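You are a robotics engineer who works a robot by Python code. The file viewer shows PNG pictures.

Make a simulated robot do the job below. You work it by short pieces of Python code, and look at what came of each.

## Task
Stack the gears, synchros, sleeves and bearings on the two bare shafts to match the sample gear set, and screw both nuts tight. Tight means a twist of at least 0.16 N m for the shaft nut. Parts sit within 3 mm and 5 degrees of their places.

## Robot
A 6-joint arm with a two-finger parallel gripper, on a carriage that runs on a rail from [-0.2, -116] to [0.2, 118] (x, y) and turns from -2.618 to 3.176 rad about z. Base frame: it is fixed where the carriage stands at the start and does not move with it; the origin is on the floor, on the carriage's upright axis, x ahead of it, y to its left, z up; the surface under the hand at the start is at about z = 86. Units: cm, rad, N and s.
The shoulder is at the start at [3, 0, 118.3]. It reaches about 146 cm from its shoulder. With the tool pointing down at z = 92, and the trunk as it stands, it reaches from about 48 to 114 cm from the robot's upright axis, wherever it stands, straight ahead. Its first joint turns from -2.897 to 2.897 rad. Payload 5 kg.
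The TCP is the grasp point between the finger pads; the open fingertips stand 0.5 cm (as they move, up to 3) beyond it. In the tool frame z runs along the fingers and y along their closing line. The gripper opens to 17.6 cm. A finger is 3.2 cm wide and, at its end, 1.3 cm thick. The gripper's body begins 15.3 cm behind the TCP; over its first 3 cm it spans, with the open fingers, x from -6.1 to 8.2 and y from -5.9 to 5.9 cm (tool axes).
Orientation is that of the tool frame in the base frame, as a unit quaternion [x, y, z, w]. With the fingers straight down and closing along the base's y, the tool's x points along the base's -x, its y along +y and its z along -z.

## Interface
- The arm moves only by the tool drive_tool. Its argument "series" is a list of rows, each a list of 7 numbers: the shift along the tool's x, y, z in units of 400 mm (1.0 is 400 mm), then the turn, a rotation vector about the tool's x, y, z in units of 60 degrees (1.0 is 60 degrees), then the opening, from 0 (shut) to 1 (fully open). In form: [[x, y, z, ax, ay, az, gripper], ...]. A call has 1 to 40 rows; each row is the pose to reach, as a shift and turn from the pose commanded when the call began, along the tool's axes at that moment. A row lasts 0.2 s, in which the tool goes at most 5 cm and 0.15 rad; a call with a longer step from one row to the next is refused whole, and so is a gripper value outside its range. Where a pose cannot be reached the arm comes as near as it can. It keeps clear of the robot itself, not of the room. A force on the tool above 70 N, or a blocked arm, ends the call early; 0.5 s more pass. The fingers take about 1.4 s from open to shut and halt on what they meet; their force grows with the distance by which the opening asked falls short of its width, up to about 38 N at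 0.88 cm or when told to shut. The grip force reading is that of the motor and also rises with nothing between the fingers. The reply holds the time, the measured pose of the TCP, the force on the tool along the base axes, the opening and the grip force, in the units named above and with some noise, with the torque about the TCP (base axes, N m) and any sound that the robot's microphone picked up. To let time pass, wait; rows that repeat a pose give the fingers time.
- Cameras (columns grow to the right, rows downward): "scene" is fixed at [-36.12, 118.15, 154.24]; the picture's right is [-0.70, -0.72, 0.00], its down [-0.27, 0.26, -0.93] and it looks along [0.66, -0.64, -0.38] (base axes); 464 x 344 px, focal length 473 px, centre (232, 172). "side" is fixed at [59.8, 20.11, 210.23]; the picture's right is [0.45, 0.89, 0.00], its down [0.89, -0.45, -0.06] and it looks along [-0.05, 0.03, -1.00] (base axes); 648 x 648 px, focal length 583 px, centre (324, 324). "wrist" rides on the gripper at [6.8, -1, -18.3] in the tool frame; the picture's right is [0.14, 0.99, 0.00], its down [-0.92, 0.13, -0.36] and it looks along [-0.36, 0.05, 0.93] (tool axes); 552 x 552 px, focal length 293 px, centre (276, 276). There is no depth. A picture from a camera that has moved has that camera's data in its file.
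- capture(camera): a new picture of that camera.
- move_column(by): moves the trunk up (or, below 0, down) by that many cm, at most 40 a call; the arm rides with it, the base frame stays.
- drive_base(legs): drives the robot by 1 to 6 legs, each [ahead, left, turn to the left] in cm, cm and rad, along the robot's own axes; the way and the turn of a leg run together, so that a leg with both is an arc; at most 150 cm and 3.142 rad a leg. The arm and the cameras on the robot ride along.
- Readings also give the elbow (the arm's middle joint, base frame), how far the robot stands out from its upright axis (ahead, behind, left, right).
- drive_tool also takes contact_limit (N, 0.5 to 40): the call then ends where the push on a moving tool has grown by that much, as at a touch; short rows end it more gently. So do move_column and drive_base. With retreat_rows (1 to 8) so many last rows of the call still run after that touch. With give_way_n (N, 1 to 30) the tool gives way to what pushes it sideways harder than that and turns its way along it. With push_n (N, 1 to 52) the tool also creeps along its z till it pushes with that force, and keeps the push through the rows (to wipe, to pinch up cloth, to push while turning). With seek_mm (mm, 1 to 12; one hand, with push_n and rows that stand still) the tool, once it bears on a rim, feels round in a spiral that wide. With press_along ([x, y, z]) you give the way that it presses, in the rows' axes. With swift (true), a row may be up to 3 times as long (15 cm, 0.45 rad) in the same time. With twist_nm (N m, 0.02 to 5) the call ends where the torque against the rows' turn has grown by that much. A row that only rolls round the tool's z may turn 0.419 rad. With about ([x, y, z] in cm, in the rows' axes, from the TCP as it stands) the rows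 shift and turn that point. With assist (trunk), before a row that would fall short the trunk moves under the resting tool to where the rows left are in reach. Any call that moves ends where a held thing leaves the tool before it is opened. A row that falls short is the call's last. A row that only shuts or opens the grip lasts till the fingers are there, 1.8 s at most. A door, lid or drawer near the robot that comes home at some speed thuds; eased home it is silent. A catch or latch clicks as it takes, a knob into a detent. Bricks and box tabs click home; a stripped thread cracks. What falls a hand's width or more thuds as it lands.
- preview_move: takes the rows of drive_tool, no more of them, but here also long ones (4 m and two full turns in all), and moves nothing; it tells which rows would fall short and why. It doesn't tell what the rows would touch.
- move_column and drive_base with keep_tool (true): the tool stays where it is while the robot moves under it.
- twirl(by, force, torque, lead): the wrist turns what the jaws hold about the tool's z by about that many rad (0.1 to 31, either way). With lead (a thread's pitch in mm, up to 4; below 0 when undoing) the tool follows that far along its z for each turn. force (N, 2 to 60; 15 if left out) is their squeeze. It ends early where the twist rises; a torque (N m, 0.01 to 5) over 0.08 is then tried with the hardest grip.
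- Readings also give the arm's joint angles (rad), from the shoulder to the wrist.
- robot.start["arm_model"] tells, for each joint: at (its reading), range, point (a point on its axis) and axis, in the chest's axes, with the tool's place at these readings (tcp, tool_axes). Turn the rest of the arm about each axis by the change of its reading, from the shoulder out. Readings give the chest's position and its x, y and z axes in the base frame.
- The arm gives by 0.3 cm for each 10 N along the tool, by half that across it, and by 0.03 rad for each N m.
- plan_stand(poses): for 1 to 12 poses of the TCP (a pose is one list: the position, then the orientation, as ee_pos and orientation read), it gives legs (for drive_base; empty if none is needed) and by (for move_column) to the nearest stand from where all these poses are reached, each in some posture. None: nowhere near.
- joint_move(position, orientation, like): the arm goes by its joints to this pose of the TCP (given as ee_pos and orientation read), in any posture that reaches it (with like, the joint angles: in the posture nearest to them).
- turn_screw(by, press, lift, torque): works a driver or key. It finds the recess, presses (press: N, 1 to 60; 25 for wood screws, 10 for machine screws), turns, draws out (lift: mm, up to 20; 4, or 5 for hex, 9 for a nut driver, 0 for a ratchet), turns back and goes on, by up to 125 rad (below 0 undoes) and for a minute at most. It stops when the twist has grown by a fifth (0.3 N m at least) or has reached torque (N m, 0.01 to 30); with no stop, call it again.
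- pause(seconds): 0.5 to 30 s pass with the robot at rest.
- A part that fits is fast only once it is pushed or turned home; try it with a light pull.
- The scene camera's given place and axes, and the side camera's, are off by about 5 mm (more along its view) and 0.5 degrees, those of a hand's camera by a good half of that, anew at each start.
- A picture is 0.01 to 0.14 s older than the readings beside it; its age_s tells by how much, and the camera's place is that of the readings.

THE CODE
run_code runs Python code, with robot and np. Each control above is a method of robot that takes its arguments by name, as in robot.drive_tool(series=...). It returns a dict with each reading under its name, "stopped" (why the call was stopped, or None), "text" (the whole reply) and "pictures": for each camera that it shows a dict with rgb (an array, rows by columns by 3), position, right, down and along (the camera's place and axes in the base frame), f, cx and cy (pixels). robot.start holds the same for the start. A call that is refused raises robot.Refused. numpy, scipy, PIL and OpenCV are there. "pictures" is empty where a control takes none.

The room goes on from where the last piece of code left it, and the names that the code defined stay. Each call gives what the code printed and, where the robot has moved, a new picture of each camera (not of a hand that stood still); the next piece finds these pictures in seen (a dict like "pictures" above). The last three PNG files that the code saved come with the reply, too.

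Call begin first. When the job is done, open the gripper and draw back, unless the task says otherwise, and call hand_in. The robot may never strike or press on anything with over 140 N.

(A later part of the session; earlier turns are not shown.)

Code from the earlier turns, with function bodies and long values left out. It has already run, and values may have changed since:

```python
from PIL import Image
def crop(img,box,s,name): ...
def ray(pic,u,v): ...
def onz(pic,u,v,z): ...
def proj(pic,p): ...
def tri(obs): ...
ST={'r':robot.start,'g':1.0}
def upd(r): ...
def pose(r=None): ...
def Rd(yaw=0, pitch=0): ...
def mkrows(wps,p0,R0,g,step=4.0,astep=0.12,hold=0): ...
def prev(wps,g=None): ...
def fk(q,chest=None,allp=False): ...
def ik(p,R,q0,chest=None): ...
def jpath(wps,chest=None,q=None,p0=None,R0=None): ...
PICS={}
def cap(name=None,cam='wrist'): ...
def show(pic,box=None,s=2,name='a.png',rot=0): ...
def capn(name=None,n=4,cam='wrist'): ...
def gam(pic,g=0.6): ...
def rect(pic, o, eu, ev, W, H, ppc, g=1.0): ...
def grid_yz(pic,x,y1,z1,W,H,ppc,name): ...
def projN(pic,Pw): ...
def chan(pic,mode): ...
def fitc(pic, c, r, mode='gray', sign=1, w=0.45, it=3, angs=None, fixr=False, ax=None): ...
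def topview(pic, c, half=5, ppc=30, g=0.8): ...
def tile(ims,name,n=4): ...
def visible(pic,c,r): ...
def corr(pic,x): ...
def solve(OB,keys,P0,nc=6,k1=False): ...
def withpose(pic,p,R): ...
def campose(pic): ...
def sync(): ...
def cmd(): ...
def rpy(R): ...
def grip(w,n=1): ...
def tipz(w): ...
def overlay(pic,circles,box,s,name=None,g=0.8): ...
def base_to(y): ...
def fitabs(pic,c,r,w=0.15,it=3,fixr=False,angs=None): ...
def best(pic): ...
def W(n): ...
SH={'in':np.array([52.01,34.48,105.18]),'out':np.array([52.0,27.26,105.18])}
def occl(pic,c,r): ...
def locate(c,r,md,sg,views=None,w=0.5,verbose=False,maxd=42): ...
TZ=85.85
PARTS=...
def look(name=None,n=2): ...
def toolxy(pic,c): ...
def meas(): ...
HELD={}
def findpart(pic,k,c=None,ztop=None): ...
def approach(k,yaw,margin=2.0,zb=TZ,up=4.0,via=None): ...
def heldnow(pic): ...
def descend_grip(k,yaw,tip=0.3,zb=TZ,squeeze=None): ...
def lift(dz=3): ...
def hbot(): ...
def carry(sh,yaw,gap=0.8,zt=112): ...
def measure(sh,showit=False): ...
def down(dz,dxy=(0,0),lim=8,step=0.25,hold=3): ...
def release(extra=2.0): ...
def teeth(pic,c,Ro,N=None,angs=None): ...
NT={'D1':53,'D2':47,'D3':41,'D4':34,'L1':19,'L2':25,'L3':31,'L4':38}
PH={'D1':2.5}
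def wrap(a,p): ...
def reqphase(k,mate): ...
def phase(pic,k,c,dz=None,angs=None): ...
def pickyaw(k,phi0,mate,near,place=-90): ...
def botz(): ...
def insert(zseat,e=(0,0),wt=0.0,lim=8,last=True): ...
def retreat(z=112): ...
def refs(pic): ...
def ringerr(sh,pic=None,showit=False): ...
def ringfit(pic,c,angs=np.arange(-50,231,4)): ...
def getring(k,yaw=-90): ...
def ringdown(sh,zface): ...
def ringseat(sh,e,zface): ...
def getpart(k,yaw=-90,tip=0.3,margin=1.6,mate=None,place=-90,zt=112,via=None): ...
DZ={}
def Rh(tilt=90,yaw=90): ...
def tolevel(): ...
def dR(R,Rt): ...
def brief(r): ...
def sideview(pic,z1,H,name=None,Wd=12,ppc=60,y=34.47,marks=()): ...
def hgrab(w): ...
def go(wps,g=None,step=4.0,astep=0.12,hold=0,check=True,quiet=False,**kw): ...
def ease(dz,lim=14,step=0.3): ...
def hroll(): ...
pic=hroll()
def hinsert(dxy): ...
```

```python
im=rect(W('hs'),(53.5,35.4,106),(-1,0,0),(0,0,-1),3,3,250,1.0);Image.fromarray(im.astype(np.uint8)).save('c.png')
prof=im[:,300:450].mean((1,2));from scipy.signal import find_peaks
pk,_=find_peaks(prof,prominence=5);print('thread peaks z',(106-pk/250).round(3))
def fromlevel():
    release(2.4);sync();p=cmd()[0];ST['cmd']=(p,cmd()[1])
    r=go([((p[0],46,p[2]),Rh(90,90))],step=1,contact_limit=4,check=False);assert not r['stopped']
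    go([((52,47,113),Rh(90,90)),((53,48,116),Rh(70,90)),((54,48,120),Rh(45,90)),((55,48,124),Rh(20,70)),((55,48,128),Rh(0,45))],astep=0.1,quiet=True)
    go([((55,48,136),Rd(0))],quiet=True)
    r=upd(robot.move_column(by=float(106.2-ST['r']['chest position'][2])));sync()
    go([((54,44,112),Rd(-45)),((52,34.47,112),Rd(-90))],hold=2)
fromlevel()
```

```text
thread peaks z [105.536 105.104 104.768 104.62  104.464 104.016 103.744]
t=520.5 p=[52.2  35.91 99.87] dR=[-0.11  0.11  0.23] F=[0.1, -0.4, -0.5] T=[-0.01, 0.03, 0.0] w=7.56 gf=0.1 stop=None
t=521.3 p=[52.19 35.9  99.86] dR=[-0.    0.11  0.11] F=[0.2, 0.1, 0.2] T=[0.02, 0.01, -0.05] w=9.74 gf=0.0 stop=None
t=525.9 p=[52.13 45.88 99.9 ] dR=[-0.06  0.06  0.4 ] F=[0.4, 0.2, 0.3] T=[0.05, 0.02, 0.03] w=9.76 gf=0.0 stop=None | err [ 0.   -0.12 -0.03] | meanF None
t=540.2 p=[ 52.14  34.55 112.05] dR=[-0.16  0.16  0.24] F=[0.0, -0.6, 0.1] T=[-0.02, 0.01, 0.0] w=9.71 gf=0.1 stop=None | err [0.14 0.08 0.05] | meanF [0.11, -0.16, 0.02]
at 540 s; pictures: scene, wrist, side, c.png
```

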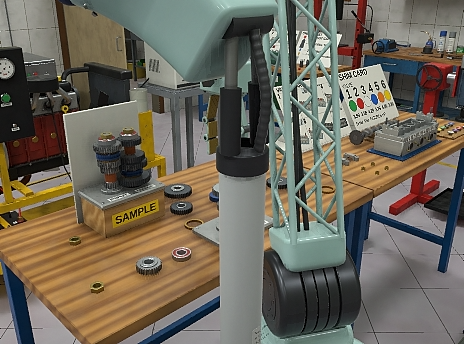

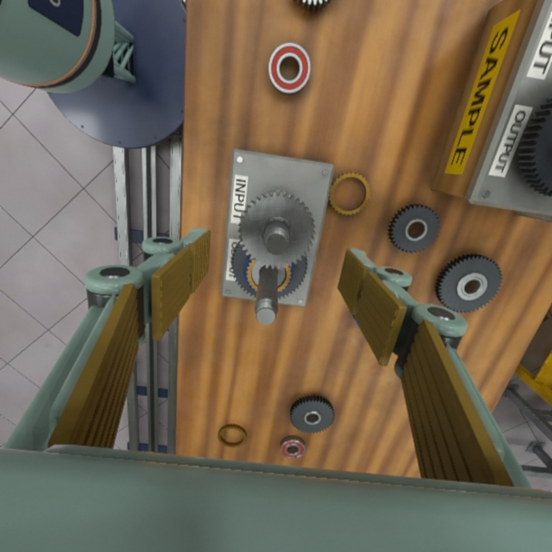

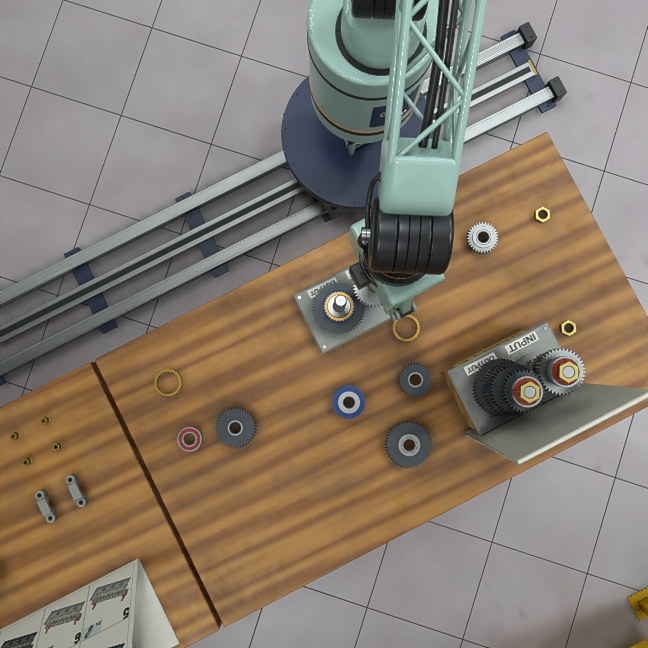

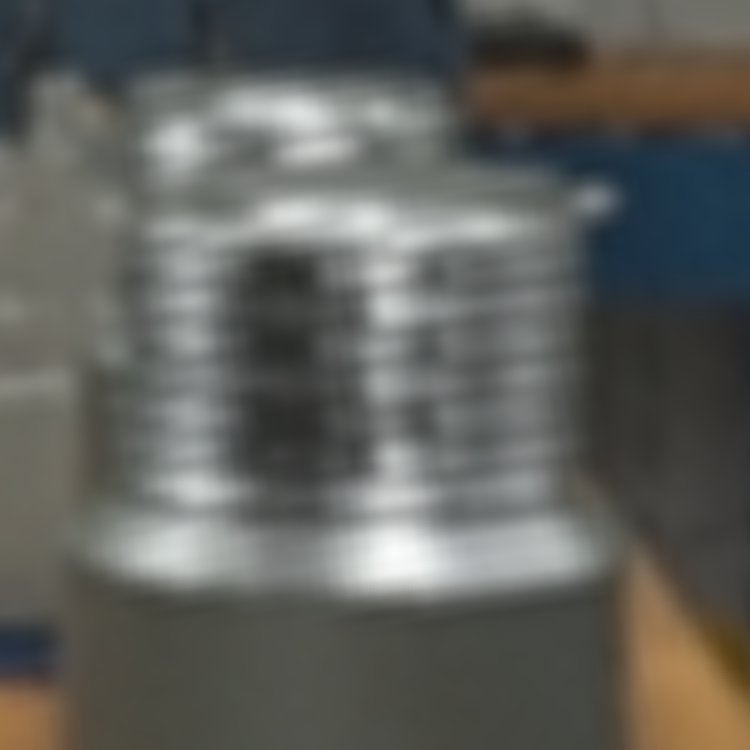

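```python
def easev(dz,lim=14,step=0.3):
    r=ST['r'];F=np.array(r.get('mean force') or r['wrist_force'])
    d=np.r_[np.clip(F[:2]*0.015,-.12,.12),0]*(np.linalg.norm(F[:2])>1.2)
    return go([(cmd()[0]+d,None),(cmd()[0]+d+(0,0,dz),None)],step=step,hold=3,contact_limit=lim,check=False)
def pickshaft(k,sh,zb,tip=0.5,yaw=-90,margin=1.8):
    xy,h,D=PARTS[k];Dc=D-0.6 if k in NT else D
    z=tipz(Dc)-TZ+zb+tip
    go([((*SH[sh][:2],111),Rd(yaw))],g=(D+margin)/17.6,hold=3,quiet=True)
    r=go([((*SH[sh][:2],z),Rd(yaw))],step=0.6,hold=3,contact_limit=4,check=False);assert not r['stopped']
    pic=look('pre');p,R=best(pic);g=refs(pic);dv=np.mean([g[q][0]-SH[q] for q in g],0)
    e=(SH[sh]+dv-p)[:2];print('shaft - tool',e.round(2))
    if abs(e[0])>0.1: go([(cmd()[0]+(e[0],0,0),None)],hold=2,check=False,quiet=True)
    if k in NT: print('phase',phase(pic,k,(*(SH[sh]+dv)[:2],zb+h),dz=0.2,angs=(-40,220)))
    r=grip(Dc-1.6,3)
    pic=look('held');p,R=best(pic);g=refs(pic);dv=np.mean([g[q][0]-SH[q] for q in g],0)
    HELD.update(k=k,t=R.inv().apply(np.r_[(SH[sh]+dv)[:2],zb+h]-p));print('held',HELD['t'].round(2))
    r=easev(1.5,lim=22)
    for i in range(5):
        dz=SH[sh][2]+hbot()+1.5-cmd()[0][2]
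        if dz<0.2: break
        r=easev(min(dz,4),lim=14,step=0.4)
    assert not r['stopped']
    pic=look('lift');c,t,f=heldnow(pic);print('now held at',t.round(2),round(f[1],2),round(f[2],3));return pic
pic=pickshaft('L4','in',98.5);show(pic,(160,140,400,380),4,'a.png')
```

```text
t=545.4 p=[ 51.84  34.44 102.06] dR=[-0.16  0.16  0.24] F=[0.1, 1.2, 0.0] T=[0.05, 0.01, 0.01] w=9.75 gf=0.1 stop=None | err [-0.17 -0.03  0.1 ] | meanF [0.66, 0.4, -0.65]
shaft - tool [0.12 0.04]
phase (38, np.float64(-2.716664125876706), np.float64(5.1))
t=547.3 p=[ 52.12  34.41 101.93] dR=[-0.16  0.16  0.24] F=[-0.8, 0.2, 0.5] T=[0.0, 0.03, 0.0] w=7.38 gf=37.5 stop=None
held [ 0.12 -0.02  1.12]
t=549.3 p=[ 51.94  34.4  103.45] dR=[-0.16  0.16  0.24] F=[0.2, 0.2, -4.6] T=[0.02, -0.01, -0.04] w=7.38 gf=37.6 stop=None | err [-0.19 -0.07 -0.01] | meanF [0.11, -0.17, -5.0]
t=552.3 p=[ 51.85  34.58 107.35] dR=[-0.16  0.16  0.24] F=[0.8, -0.1, -5.2] T=[0.03, 0.01, 0.01] w=7.38 gf=38.3 stop=None | err [-0.28  0.11 -0.11] | meanF [-0.34, -0.41, -5.47]
t=554.7 p=[ 52.29  34.55 109.84] dR=[-0.16  0.16  0.24] F=[-1.0, -0.4, -4.7] T=[-0.01, -0.02, -0.01] w=7.38 gf=37.1 stop=None | err [ 0.16  0.08 -0.16] | meanF [-0.16, -0.22, -4.94]
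now held at [ 0.14 -0.03  1.12] 1.23 0.019
at 555 s; pictures: scene, wrist, side, a.png
```

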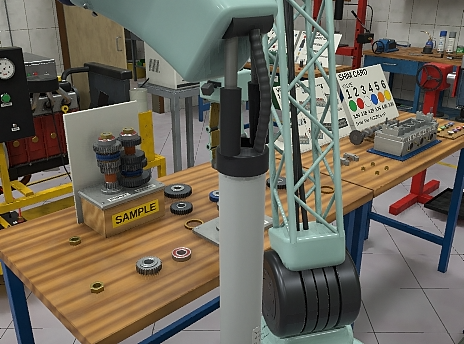

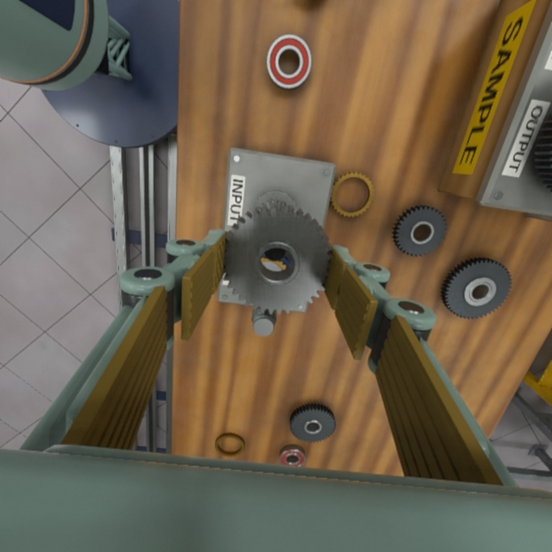

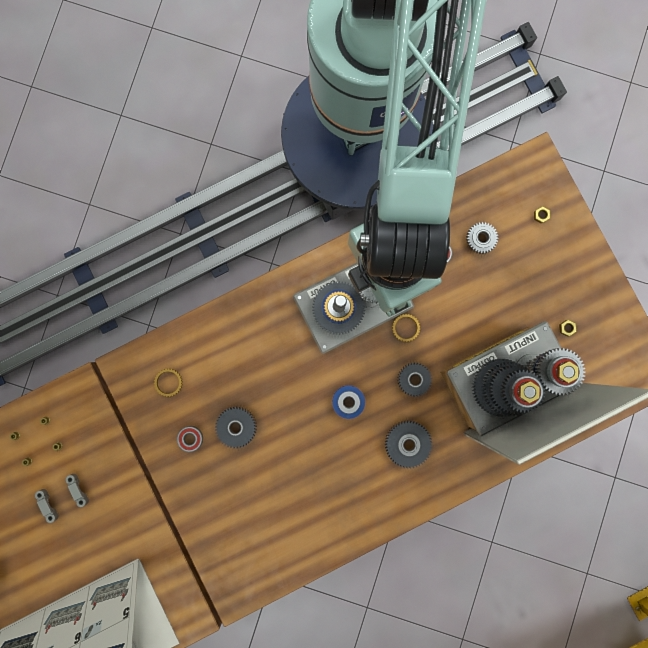

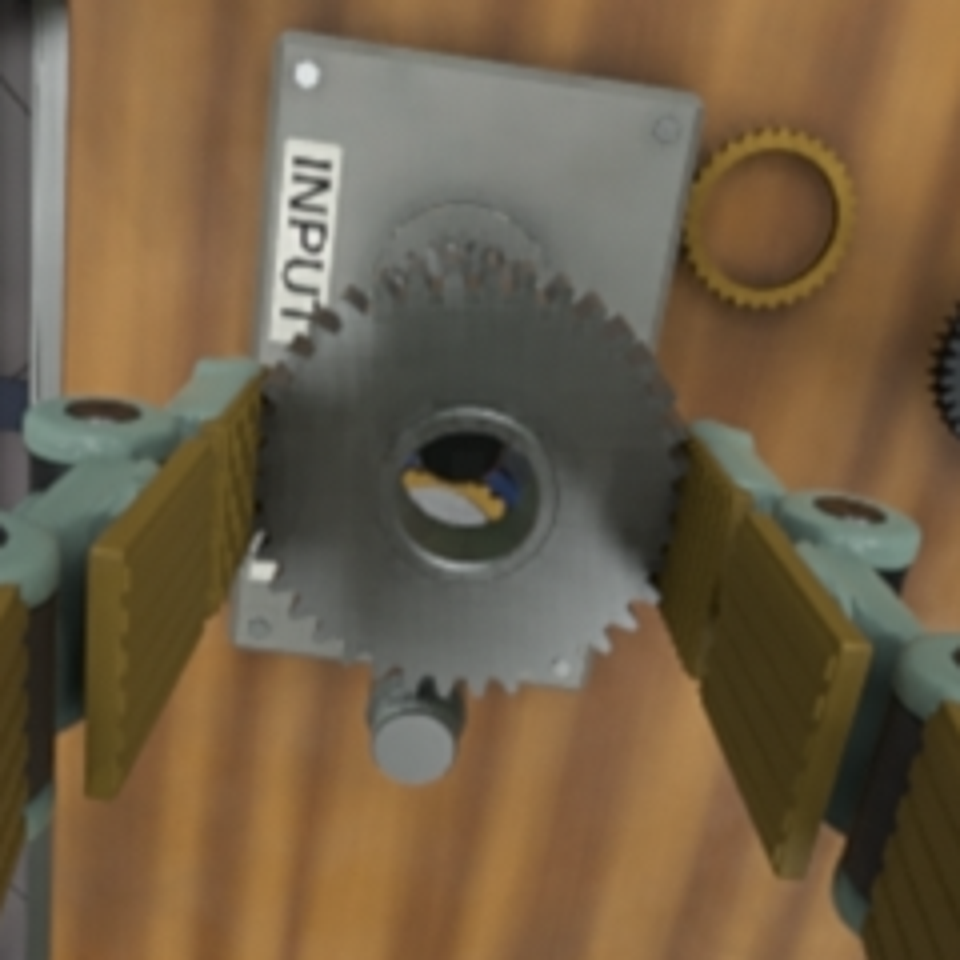

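```python
def park(xy,wt=5,yaw=-90):
    k=HELD['k'];z=TZ+hbot()
    p=cmd()[0]
    go([((p[0],p[1],112),None),((*xy,112),Rd(yaw)),((*xy,z+0.8),None)],step=2.5,hold=1,quiet=True)
    r=down(1.4,lim=max(4,0.8*wt),step=0.08);assert r['stopped']
    release(2.2);PARTS[k]=(tuple(xy),)+PARTS[k][1:]
    retreat()
go([((56,56,112),None)],quiet=True)
park((63,70));DZ['L4']=0.2
getpart('D2',via=[((60,50,112),Rd(-90)),((64,27,112),Rd(-90))],zt=108)
go([((80,24,100),None),((68,24,112),None)],step=2.5,quiet=True)
carry('in',-90)
e,pic,g=measure('in',True)
```

```text
t=562.9 p=[62.9  69.89 89.24] dR=[-0.16  0.16  0.16] F=[-1.1, 0.3, -5.5] T=[-0.01, 0.01, 0.0] w=7.38 gf=36.7 stop=stopped in row 10: the force on the tool changed by as m | meanF None | bottom z 85.92
t=563.4 p=[62.92 69.87 89.25] dR=[-0.16  0.16  0.16] F=[0.7, 0.4, -0.3] T=[0.0, 0.06, -0.02] w=7.71 gf=0.0 stop=None
t=564.4 p=[62.92 69.87 89.25] dR=[-0.16  0.16  0.16] F=[-0.4, -0.1, 0.1] T=[0.02, -0.03, -0.03] w=9.59 gf=0.0 stop=None
t=568.8 p=[ 62.94  69.81 112.02] dR=[-0.03 -0.15 -0.  ] F=[-0.5, -0.3, 0.5] T=[-0.01, -0.02, -0.04] w=9.59 gf=0.0 stop=None | err [ 0.02 -0.09  0.02] | meanF None
D2 seen [83.8  27.44 88.05] r 1.25 res 0.01 1.0 tool [83.53 27.59 93.57] cmd [83.94 27.58 93.78]
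phase (47, np.float64(-0.46380657042060414), np.float64(10.7))
t=576.5 p=[83.82 27.4  89.21] dR=[-0.16 -0.   -0.  ] F=[-0.6, -0.1, 0.1] T=[0.0, -0.01, 0.03] w=11.43 gf=0.1 stop=None | err [ 0.02 -0.04  0.23] | meanF [0.18, 0.23, 0.02]
before grip: part-tool [-0.06  0.02 -1.  ] tool z err 0.07
t=577.7 p=[83.8  27.4  89.21] dR=[-0.16 -0.   -0.  ] F=[-0.3, 0.5, 0.3] T=[-0.07, 0.0, 0.03] w=9.21 gf=38.0 stop=None
held at (tool) [ 0.03 -0.02  1.  ] 1.26 0.01
t=579.4 p=[83.9  27.48 92.13] dR=[-0.16 -0.   -0.  ] F=[0.6, -0.7, -7.3] T=[0.0, -0.01, 0.01] w=9.21 gf=37.5 stop=None | err [0.1  0.04 0.15] | meanF [-0.46, 0.3, -7.75]
mean force [-0.46, 0.3, -7.75]
now held at [-0.03 -0.    1.  ] r 1.27 res 0.01
held [0.   0.02 1.  ] r 1.24 | ref shift [0.07 0.07] r 0.9 0.01 | err vis [-0.12  0.08] err read [-0.19  0.01] | z 109.06 rpy [  0.16  -0.15 -89.92]
at 586 s; pictures: scene, wrist, side, a.png
```

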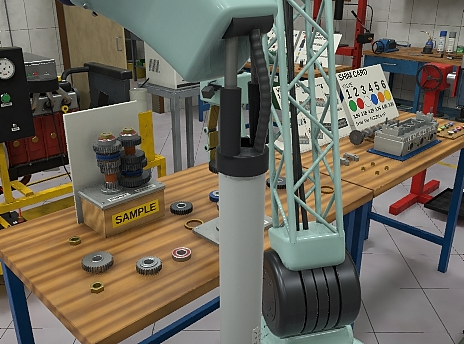

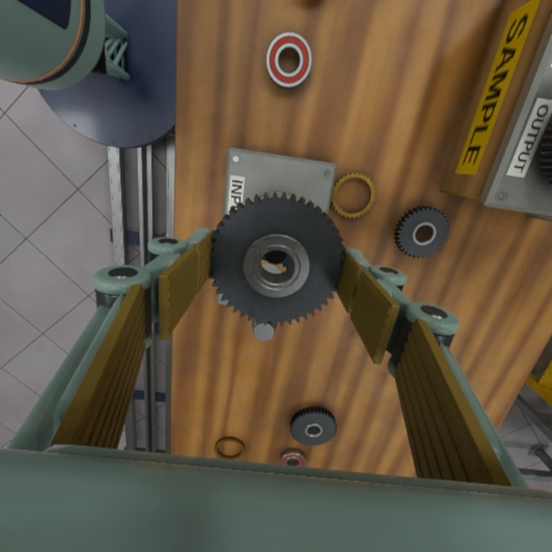

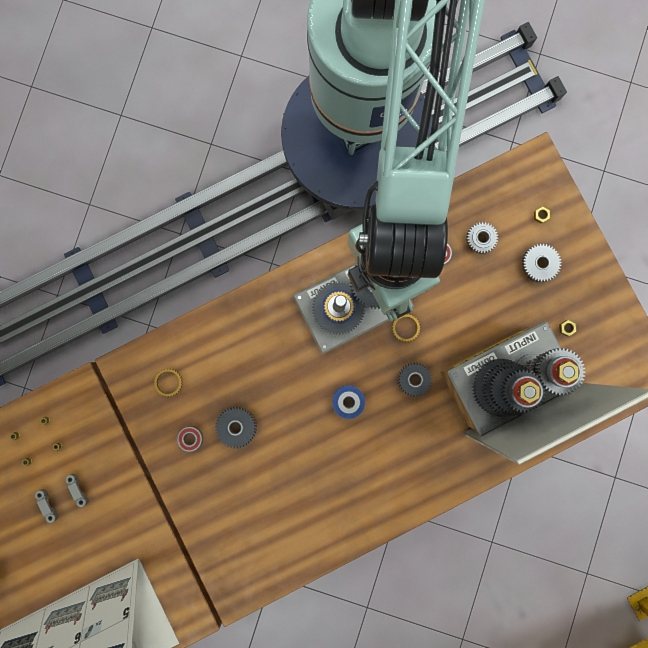

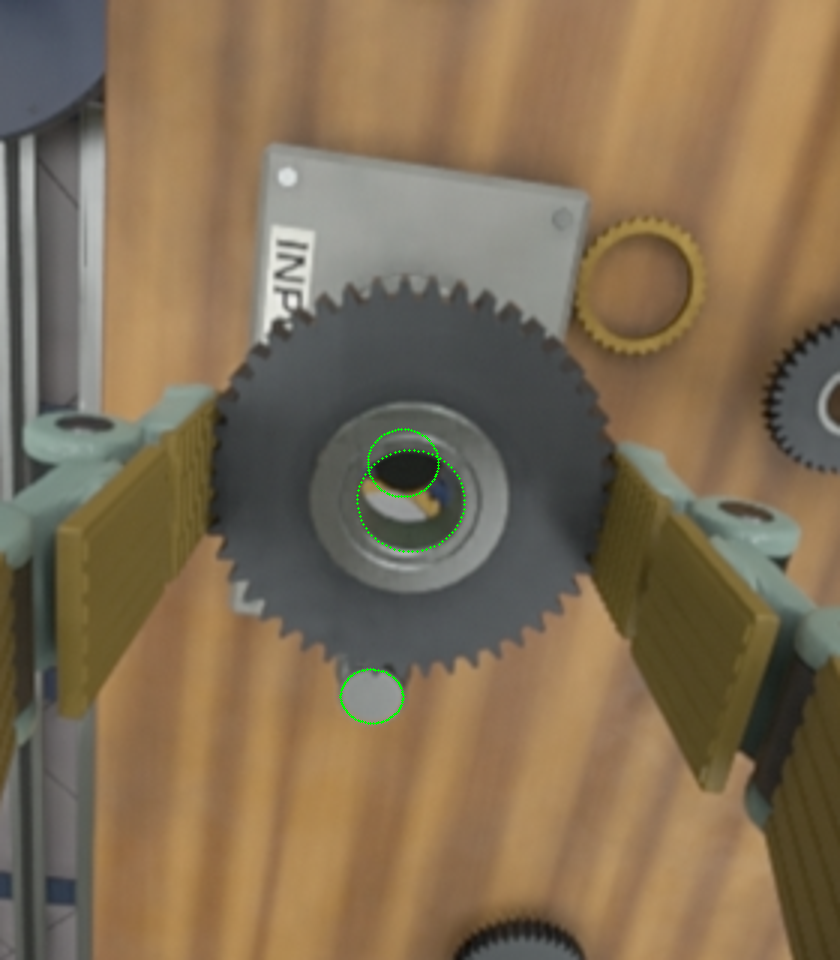

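```python
r=insert(98.5,e,wt=8)
zb=best(W('seat'))[0][2]-hbot();assert r['stopped'] and abs(zb-98.5)<0.3
release(2.6);retreat()
tolevel()
go([((52,46,112),Rh(90,180))],g=11.9/17.6,quiet=True);go([((52,46,111),Rh(90,270))],hold=1);print(ST['r']['joint angles'])
r=go([((52,45,99.55),Rh(90,270))],step=1,hold=3,contact_limit=4);assert not r['stopped']
r=go([((52,35.57,99.55),Rh(90,270))],step=0.6,hold=3,contact_limit=3);assert not r['stopped']
pic=look('h2');print(best(pic)[0]);sideview(pic,107,16,'a.png',Wd=14)
```

```text
t=588.6 p=[ 51.98  34.59 107.22] dR=[-0.08 -0.24  0.16] F=[-0.1, 0.8, -8.6] T=[-0.04, -0.02, -0.01] w=9.21 gf=38.0 stop=None | meanF [-0.11, 0.31, -8.09] | bottom z 104.02
t=591.4 p=[ 52.2   34.56 105.35] dR=[-0.16 -0.16  0.16] F=[-0.4, 0.4, -8.1] T=[0.01, 0.0, -0.03] w=9.21 gf=37.4 stop=None | meanF [-0.45, 0.08, -8.09] | bottom z 102.15
t=593.4 p=[ 52.17  34.48 102.44] dR=[-0.16 -0.16  0.16] F=[-0.3, -0.2, -8.4] T=[0.06, 0.06, 0.0] w=9.21 gf=37.7 stop=None | meanF [-0.49, 0.27, -8.13] | bottom z 99.24
t=596.4 p=[ 52.02  34.53 101.76] dR=[-0.08 -0.24  0.16] F=[0.0, 1.0, -6.2] T=[0.05, 0.01, -0.01] w=9.21 gf=37.8 stop=stopped in row 12: the force on the tool changed by a | meanF None | bottom z 98.56
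SEAT bottom z 98.44 expected 98.5 stopped True
t=597.0 p=[ 52.16  34.59 101.83] dR=[-0.08 -0.24  0.16] F=[-0.1, -0.3, -0.7] T=[-0.02, 0.04, 0.0] w=9.49 gf=0.5 stop=None
t=598.0 p=[ 52.12  34.56 101.81] dR=[-0.08 -0.24  0.16] F=[-0.5, -1.0, 0.2] T=[-0.01, 0.01, 0.03] w=11.75 gf=0.0 stop=None
t=601.0 p=[ 52.07  34.52 112.15] dR=[-0.08 -0.14  0.02] F=[0.9, 0.9, -0.3] T=[0.02, -0.02, 0.01] w=11.75 gf=0.1 stop=None | err [-0.14 -0.04  0.15] | meanF None
[0.11, 62.8, 129.93]
t=614.0 p=[ 52.3   46.99 112.98] dR=[-0.    0.11  0.11] F=[-0.3, -0.1, -0.7] T=[-0.09, -0.02, -0.09] w=11.75 gf=0.0 stop=None | err [ 0.3  -0.01 -0.02] | meanF [-0.13, -0.01, 0.03]
[-0.335, 1.026, 0.0, 2.337, -1.237, 1.497, 0.208]
t=620.5 p=[ 51.94  46.05 111.05] dR=[-0.    0.11 -0.11] F=[-0.1, -0.3, 0.7] T=[0.03, -0.05, 0.05] w=11.8 gf=0.1 stop=None | err [-0.06  0.05  0.05] | meanF None
[-0.319, 1.061, 0.0, 2.327, -1.25, 1.491, -2.909]
t=625.8 p=[52.05 44.92 99.65] dR=[ 0.06 -0.06 -0.17] F=[0.2, -0.3, 0.0] T=[-0.02, 0.0, -0.02] w=11.8 gf=0.1 stop=None | err [ 0.05 -0.08  0.1 ] | meanF [0.1, 0.49, 0.01]
t=630.5 p=[52.19 35.63 99.63] dR=[ 0.06 -0.06 -0.17] F=[0.2, -0.3, 0.9] T=[-0.01, 0.05, -0.01] w=11.8 gf=0.0 stop=None | err [0.19 0.06 0.08] | meanF [-0.31, 0.22, 0.35]
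[52.23304283 35.45461441 99.68961203]
at 630 s; pictures: scene, wrist, side, a.png
```

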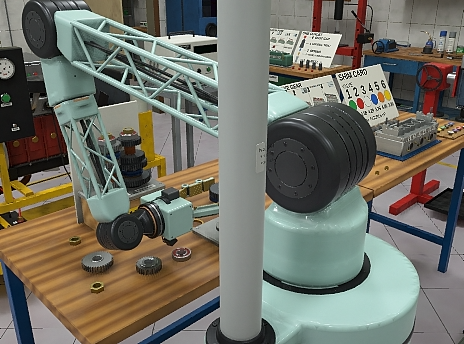

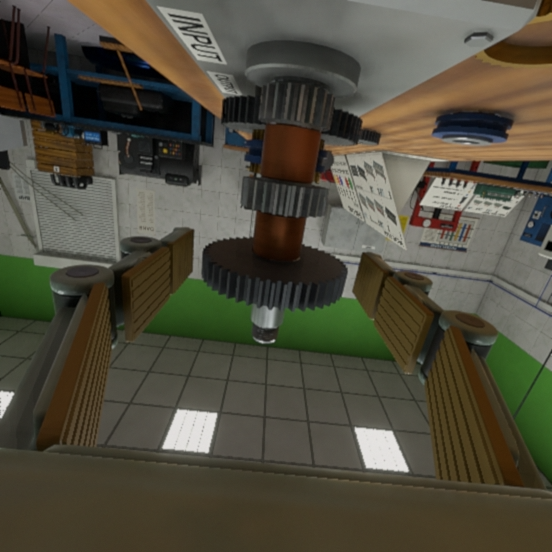

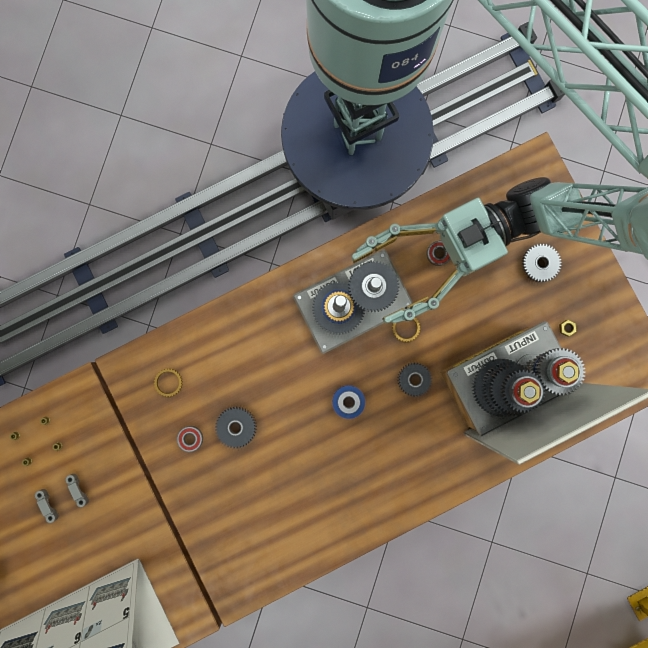

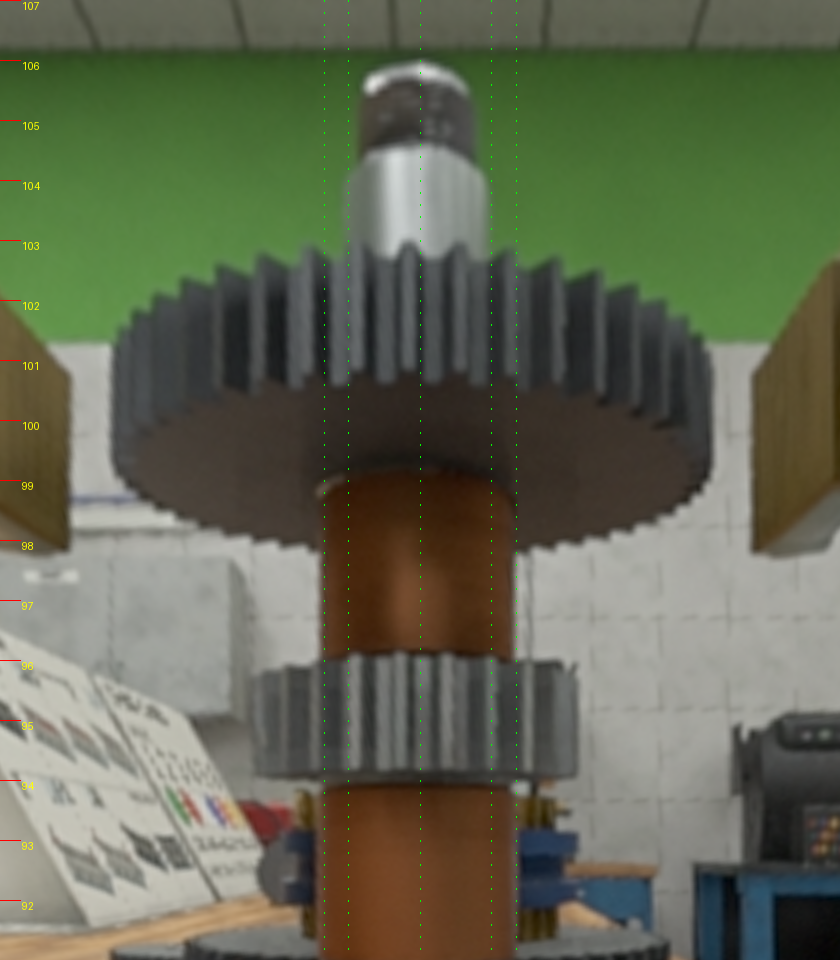

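```python
go([(cmd()[0]+(-0.06,0,0),None)],hold=2,check=False)
r=grip(7.6,3);pic=look('hg');print('grip pose',best(pic)[0].round(2))
r=ease(1.5,lim=24);ys=[]
for i in range(6):
    dz=108.2-cmd()[0][2]
    if dz<0.2: break
    if pose()[0][2]<104.5: ys.append(pose()[0][:2].copy())
    r=ease(min(dz,2 if i==0 else 5.5),lim=14,step=0.35)
assert not r['stopped'];print('on-shaft tool xy',ys)
pic=look('hg3');print(best(pic)[0]);sideview(pic,112,12,'b.png',Wd=14)
assert pose()[0][2]>107.8 and ST['r']['mean force'][2]<-6
ym=np.mean(ys,0)
go([((52.05,46,111),Rh(90,270))],step=2,quiet=True)
go([((52.05,46,112),Rh(90,180))],astep=0.1)
go([((52.05,46,111),Rh(90,90))],astep=0.1,hold=1)
go([((52.03,ym[1],110),Rh(90,90)),((52.03,ym[1],107.6),Rh(90,90))],step=1,hold=3,contact_limit=6)
pic=look('hr');print(best(pic)[0]);sideview(pic,112,12,'a.png',Wd=14)
```

```text
t=631.1 p=[52.15 35.6  99.6 ] dR=[-0.    0.   -0.23] F=[0.3, -0.2, -1.0] T=[-0.03, -0.02, -0.01] w=11.8 gf=0.0 stop=None | err [0.21 0.03 0.05] | meanF [-0.38, -0.45, 0.47]
t=632.7 p=[52.12 35.6  99.6 ] dR=[ 0.06 -0.17 -0.06] F=[-2.6, 0.4, 0.1] T=[-0.01, 0.0, -0.02] w=9.16 gf=37.8 stop=None
grip pose [52.17 35.5  99.63]
t=634.7 p=[ 52.13  35.63 101.03] dR=[-0.11 -0.11  0.  ] F=[0.4, 0.8, -8.0] T=[0.1, 0.0, -0.05] w=9.16 gf=37.8 stop=None | err [ 0.19  0.06 -0.02] | meanF [0.23, 0.35, -8.21]
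t=636.9 p=[ 52.04  35.61 103.11] dR=[-0.06 -0.06 -0.17] F=[0.1, 2.6, -7.2] T=[0.15, 0.02, 0.03] w=9.16 gf=38.1 stop=None | err [0.1  0.04 0.06] | meanF [-0.05, 1.95, -7.36]
t=640.9 p=[ 51.92  35.72 108.18] dR=[-0.11 -0.11  0.  ] F=[-0.3, -0.1, -8.2] T=[0.1, 0.01, 0.0] w=9.16 gf=37.2 stop=None | err [-0.02  0.09 -0.02] | meanF [-0.2, -0.26, -7.81]
on-shaft tool xy [array([52.13, 35.63]), array([52.04, 35.61])]
[ 51.9524627   35.61004171 108.23092444]
t=646.3 p=[ 52.24  46.14 111.97] dR=[ 0.16  0.32 -0.16] F=[-0.2, 0.6, -7.4] T=[0.08, 0.02, 0.06] w=9.16 gf=37.9 stop=None | err [ 0.19  0.14 -0.03] | meanF None
t=650.0 p=[ 52.25  45.96 111.03] dR=[-0.06  0.17 -0.17] F=[0.2, -1.2, -8.5] T=[0.15, -0.02, -0.01] w=9.16 gf=37.2 stop=None | err [ 0.2  -0.04  0.03] | meanF None
t=655.9 p=[ 52.07  35.58 107.59] dR=[-0.    0.23 -0.23] F=[-0.1, 0.0, -7.5] T=[0.09, 0.0, 0.02] w=9.16 gf=37.4 stop=None | err [ 0.04 -0.04 -0.01] | meanF [0.02, 0.03, -8.53]
[ 52.01933956  35.4594988  107.55754808]
at 656 s; pictures: scene, wrist, side, b.png, a.png
```

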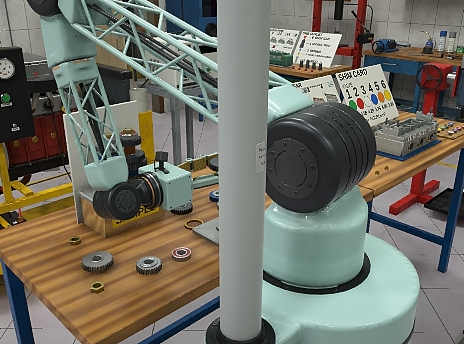

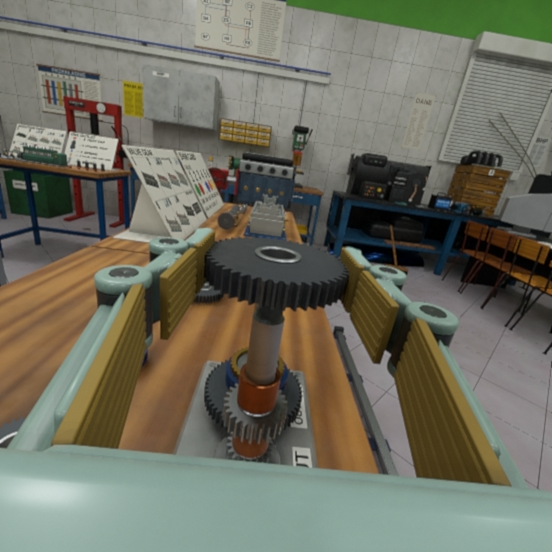

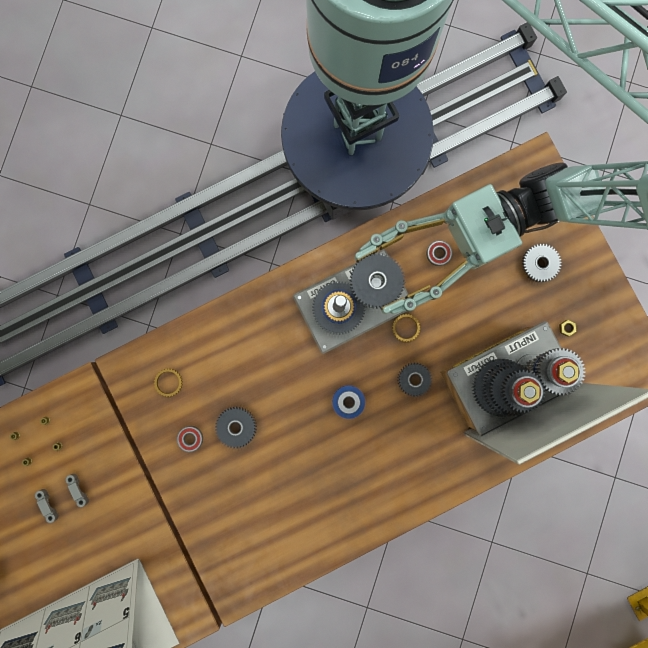

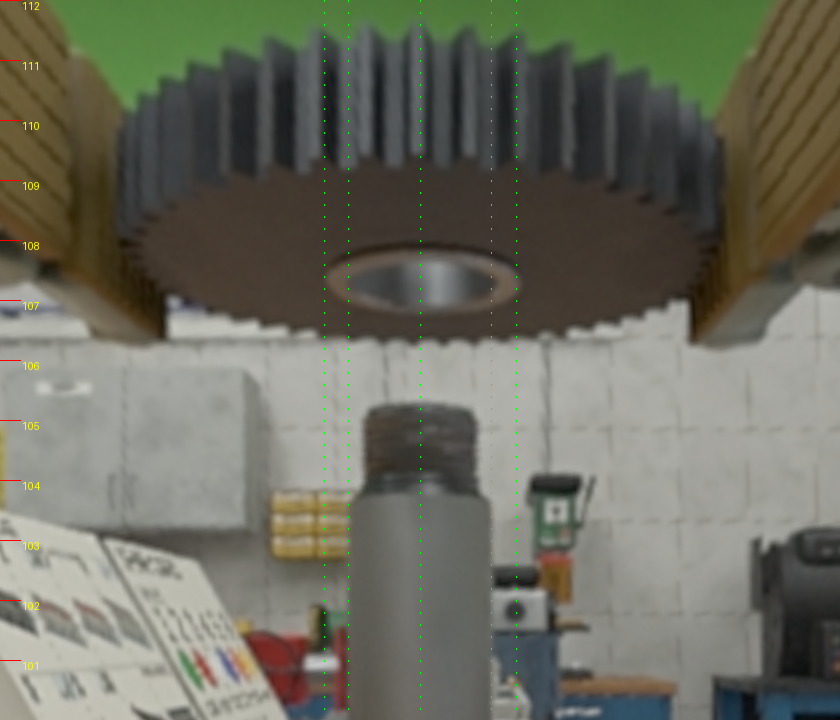

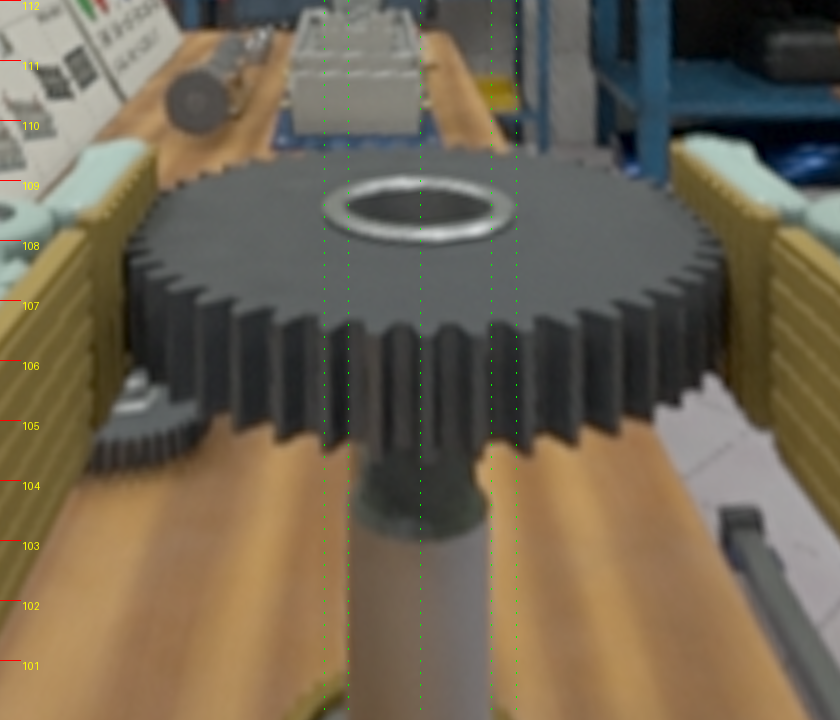

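```python
r=hinsert((0,0.04))
assert r['stopped'] and pose()[0][2]<100.1
fromlevel()
pic=look('t')
print('L2 phase predicted',PH['L2'],'D2 seen',phase(pic,'D2',(*SH['in'][:2],100.7),dz=0.2))
```

```text
t=659.0 p=[ 52.05  35.78 105.57] dR=[-0.06  0.29 -0.29] F=[0.5, 0.3, -8.1] T=[0.1, 0.02, 0.01] w=9.16 gf=37.6 stop=None | err [0.02 0.12 0.07] | meanF [-0.29, 0.02, -8.64]
t=662.0 p=[ 52.15  35.72 103.55] dR=[-0.06  0.17 -0.06] F=[-0.1, 0.0, -7.5] T=[0.08, -0.02, -0.05] w=9.16 gf=37.9 stop=None | err [0.12 0.06 0.05] | meanF [-1.1, 0.27, -7.86]
t=665.2 p=[ 52.19  35.7  100.32] dR=[-0.11  0.23 -0.34] F=[-4.6, -2.0, -7.9] T=[0.1, -0.05, -0.01] w=9.16 gf=37.5 stop=None | err [0.16 0.04 0.02] | meanF [-3.48, -1.18, -7.43]
t=668.2 p=[52.1  35.69 99.74] dR=[-0.11  0.   -0.34] F=[0.8, -0.9, -5.1] T=[0.07, -0.07, 0.01] w=9.16 gf=37.9 stop=stopped in row 12: the force on the tool changed by as much  | err [0.13 0.07 0.64] | meanF None
tool [52.03 35.54 99.73]
t=669.1 p=[52.1  35.69 99.74] dR=[-0.11  0.   -0.11] F=[0.0, -0.3, 0.3] T=[0.05, 0.03, 0.0] w=9.39 gf=0.0 stop=None
t=670.1 p=[52.1  35.69 99.74] dR=[-0.11  0.   -0.34] F=[0.4, 0.0, -0.3] T=[0.0, 0.01, -0.02] w=11.61 gf=0.0 stop=None
t=674.8 p=[52.   46.11 99.85] dR=[-0.11  0.    0.34] F=[-0.4, 0.1, -0.1] T=[0.01, 0.02, 0.0] w=11.61 gf=0.0 stop=None | err [0.   0.11 0.04] | meanF None
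t=689.3 p=[ 52.05  34.57 111.84] dR=[ 0.08  0.08 -0.  ] F=[0.7, -0.6, -0.8] T=[0.0, 0.04, -0.01] w=11.61 gf=0.0 stop=None | err [ 0.05  0.1  -0.16] | meanF [0.08, -0.33, -0.21]
L2 phase predicted 0.8952209351306237 D2 seen (47, np.float64(3.6923433437076287), np.float64(8.1))
at 689 s; pictures: scene, wrist, side, a.png
```

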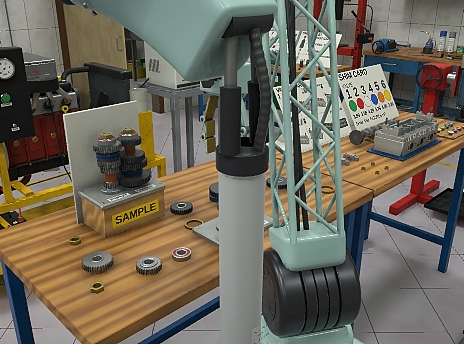

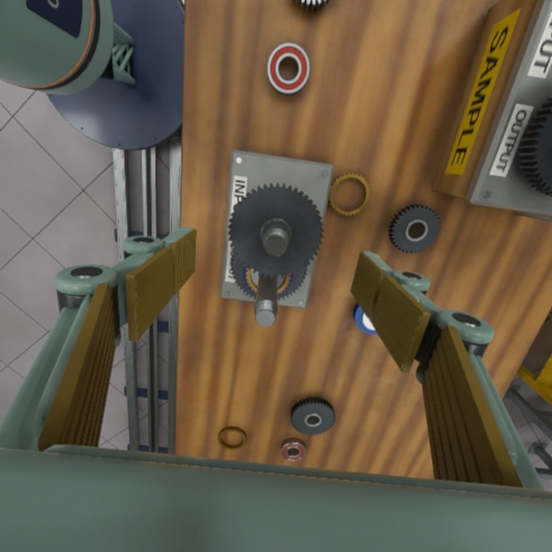

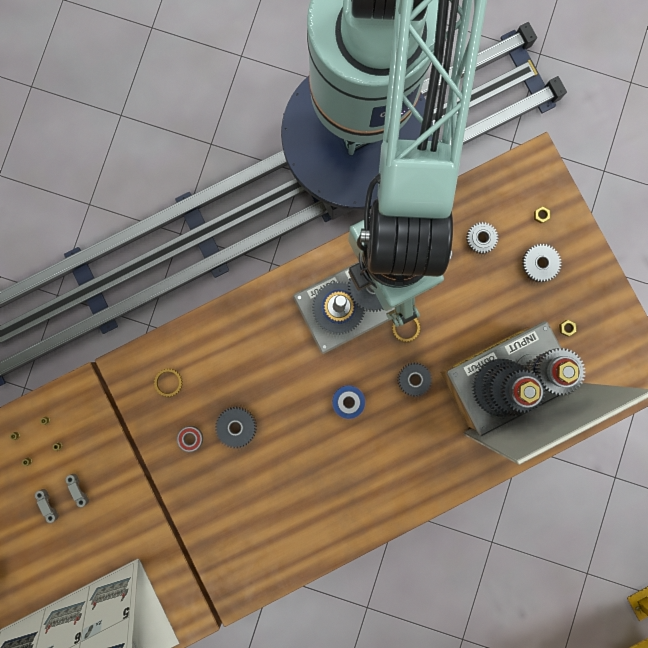

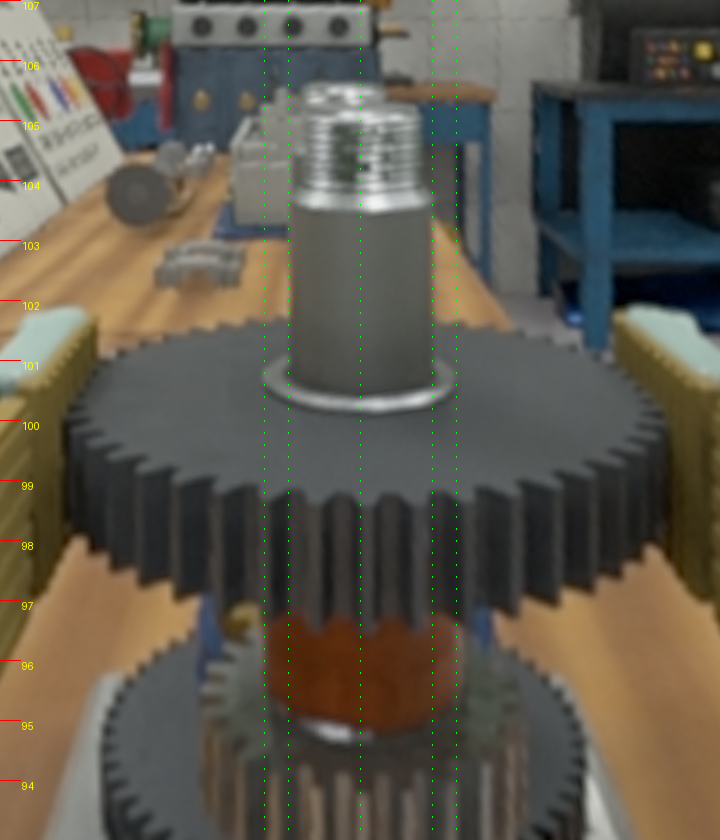

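```python
DZ['D2']=0.2
pic=pickshaft('D2','in',98.5)
c,t,f=heldnow(pic);print('held phase',phase(pic,'D2',c,dz=0.2,angs=(20,160)),phase(pic,'D2',c,dz=0.2,angs=(200,340)))
HELD['t']=(HELD['t']+t)/2
carry('out',-90)
e,pic,g=measure('out',True)
print('L2',phase(pic,'L2',(*g[0][:2],95.68),dz=0.2,angs=(-20,200)))
c,t,f=heldnow(pic);print('held phase',phase(pic,'D2',c,dz=0.2,angs=(200,340)),'required',reqphase('D2','L2'))
```

```text
t=694.5 p=[ 51.98  34.46 101.62] dR=[ 0.08  0.08 -0.  ] F=[-0.5, 0.5, 0.1] T=[0.01, -0.02, 0.02] w=11.61 gf=0.1 stop=None | err [-0.03 -0.01 -0.18] | meanF [-0.02, -0.25, -0.23]
shaft - tool [-0.    0.05]
phase (47, np.float64(3.358707703237456), np.float64(9.3))
t=695.7 p=[ 51.99  34.46 101.63] dR=[ 0.08 -0.08 -0.  ] F=[-0.5, -0.3, -0.1] T=[-0.02, -0.06, 0.01] w=9.19 gf=37.9 stop=None
held [ 0.04 -0.02  0.82]
t=697.7 p=[ 51.99  34.5  102.98] dR=[ 0.08  0.08 -0.  ] F=[0.8, -0.8, -7.8] T=[0.04, 0.01, -0.01] w=9.19 gf=37.8 stop=None | err [-0.02  0.03 -0.32] | meanF [-0.39, 0.13, -8.39]
t=700.7 p=[ 52.26  34.46 107.26] dR=[ 0.08  0.08 -0.  ] F=[0.9, -0.1, -8.0] T=[-0.01, -0.03, -0.02] w=9.19 gf=36.9 stop=None | err [ 0.25 -0.01 -0.04] | meanF [0.03, 0.1, -7.61]
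t=702.9 p=[ 51.91  34.33 109.59] dR=[ 0.08  0.08 -0.  ] F=[0.4, 0.1, -8.0] T=[0.02, 0.0, 0.0] w=9.19 gf=37.8 stop=None | err [-0.1  -0.14 -0.11] | meanF [-0.03, -0.04, -7.98]
now held at [0.08 0.03 0.82] 1.23 0.02
held phase (47, np.float64(-3.3337497933231033), np.float64(7.4)) (47, np.float64(3.009269864442801), np.float64(18.1))
held [0.08 0.03 0.82] r 1.23 | ref shift [0.02 0.15] r 0.91 0.0 | err vis [0.07 0.22] err read [0.05 0.08] | z 108.63 rpy [ -0.06   0.06 -90.06]
L2 (25, np.float64(-1.2444103948144711), np.float64(3.9))
held phase (47, np.float64(2.9687996301169775), np.float64(19.5)) required 7.183393119611306
at 706 s; pictures: scene, wrist, side, a.png
```

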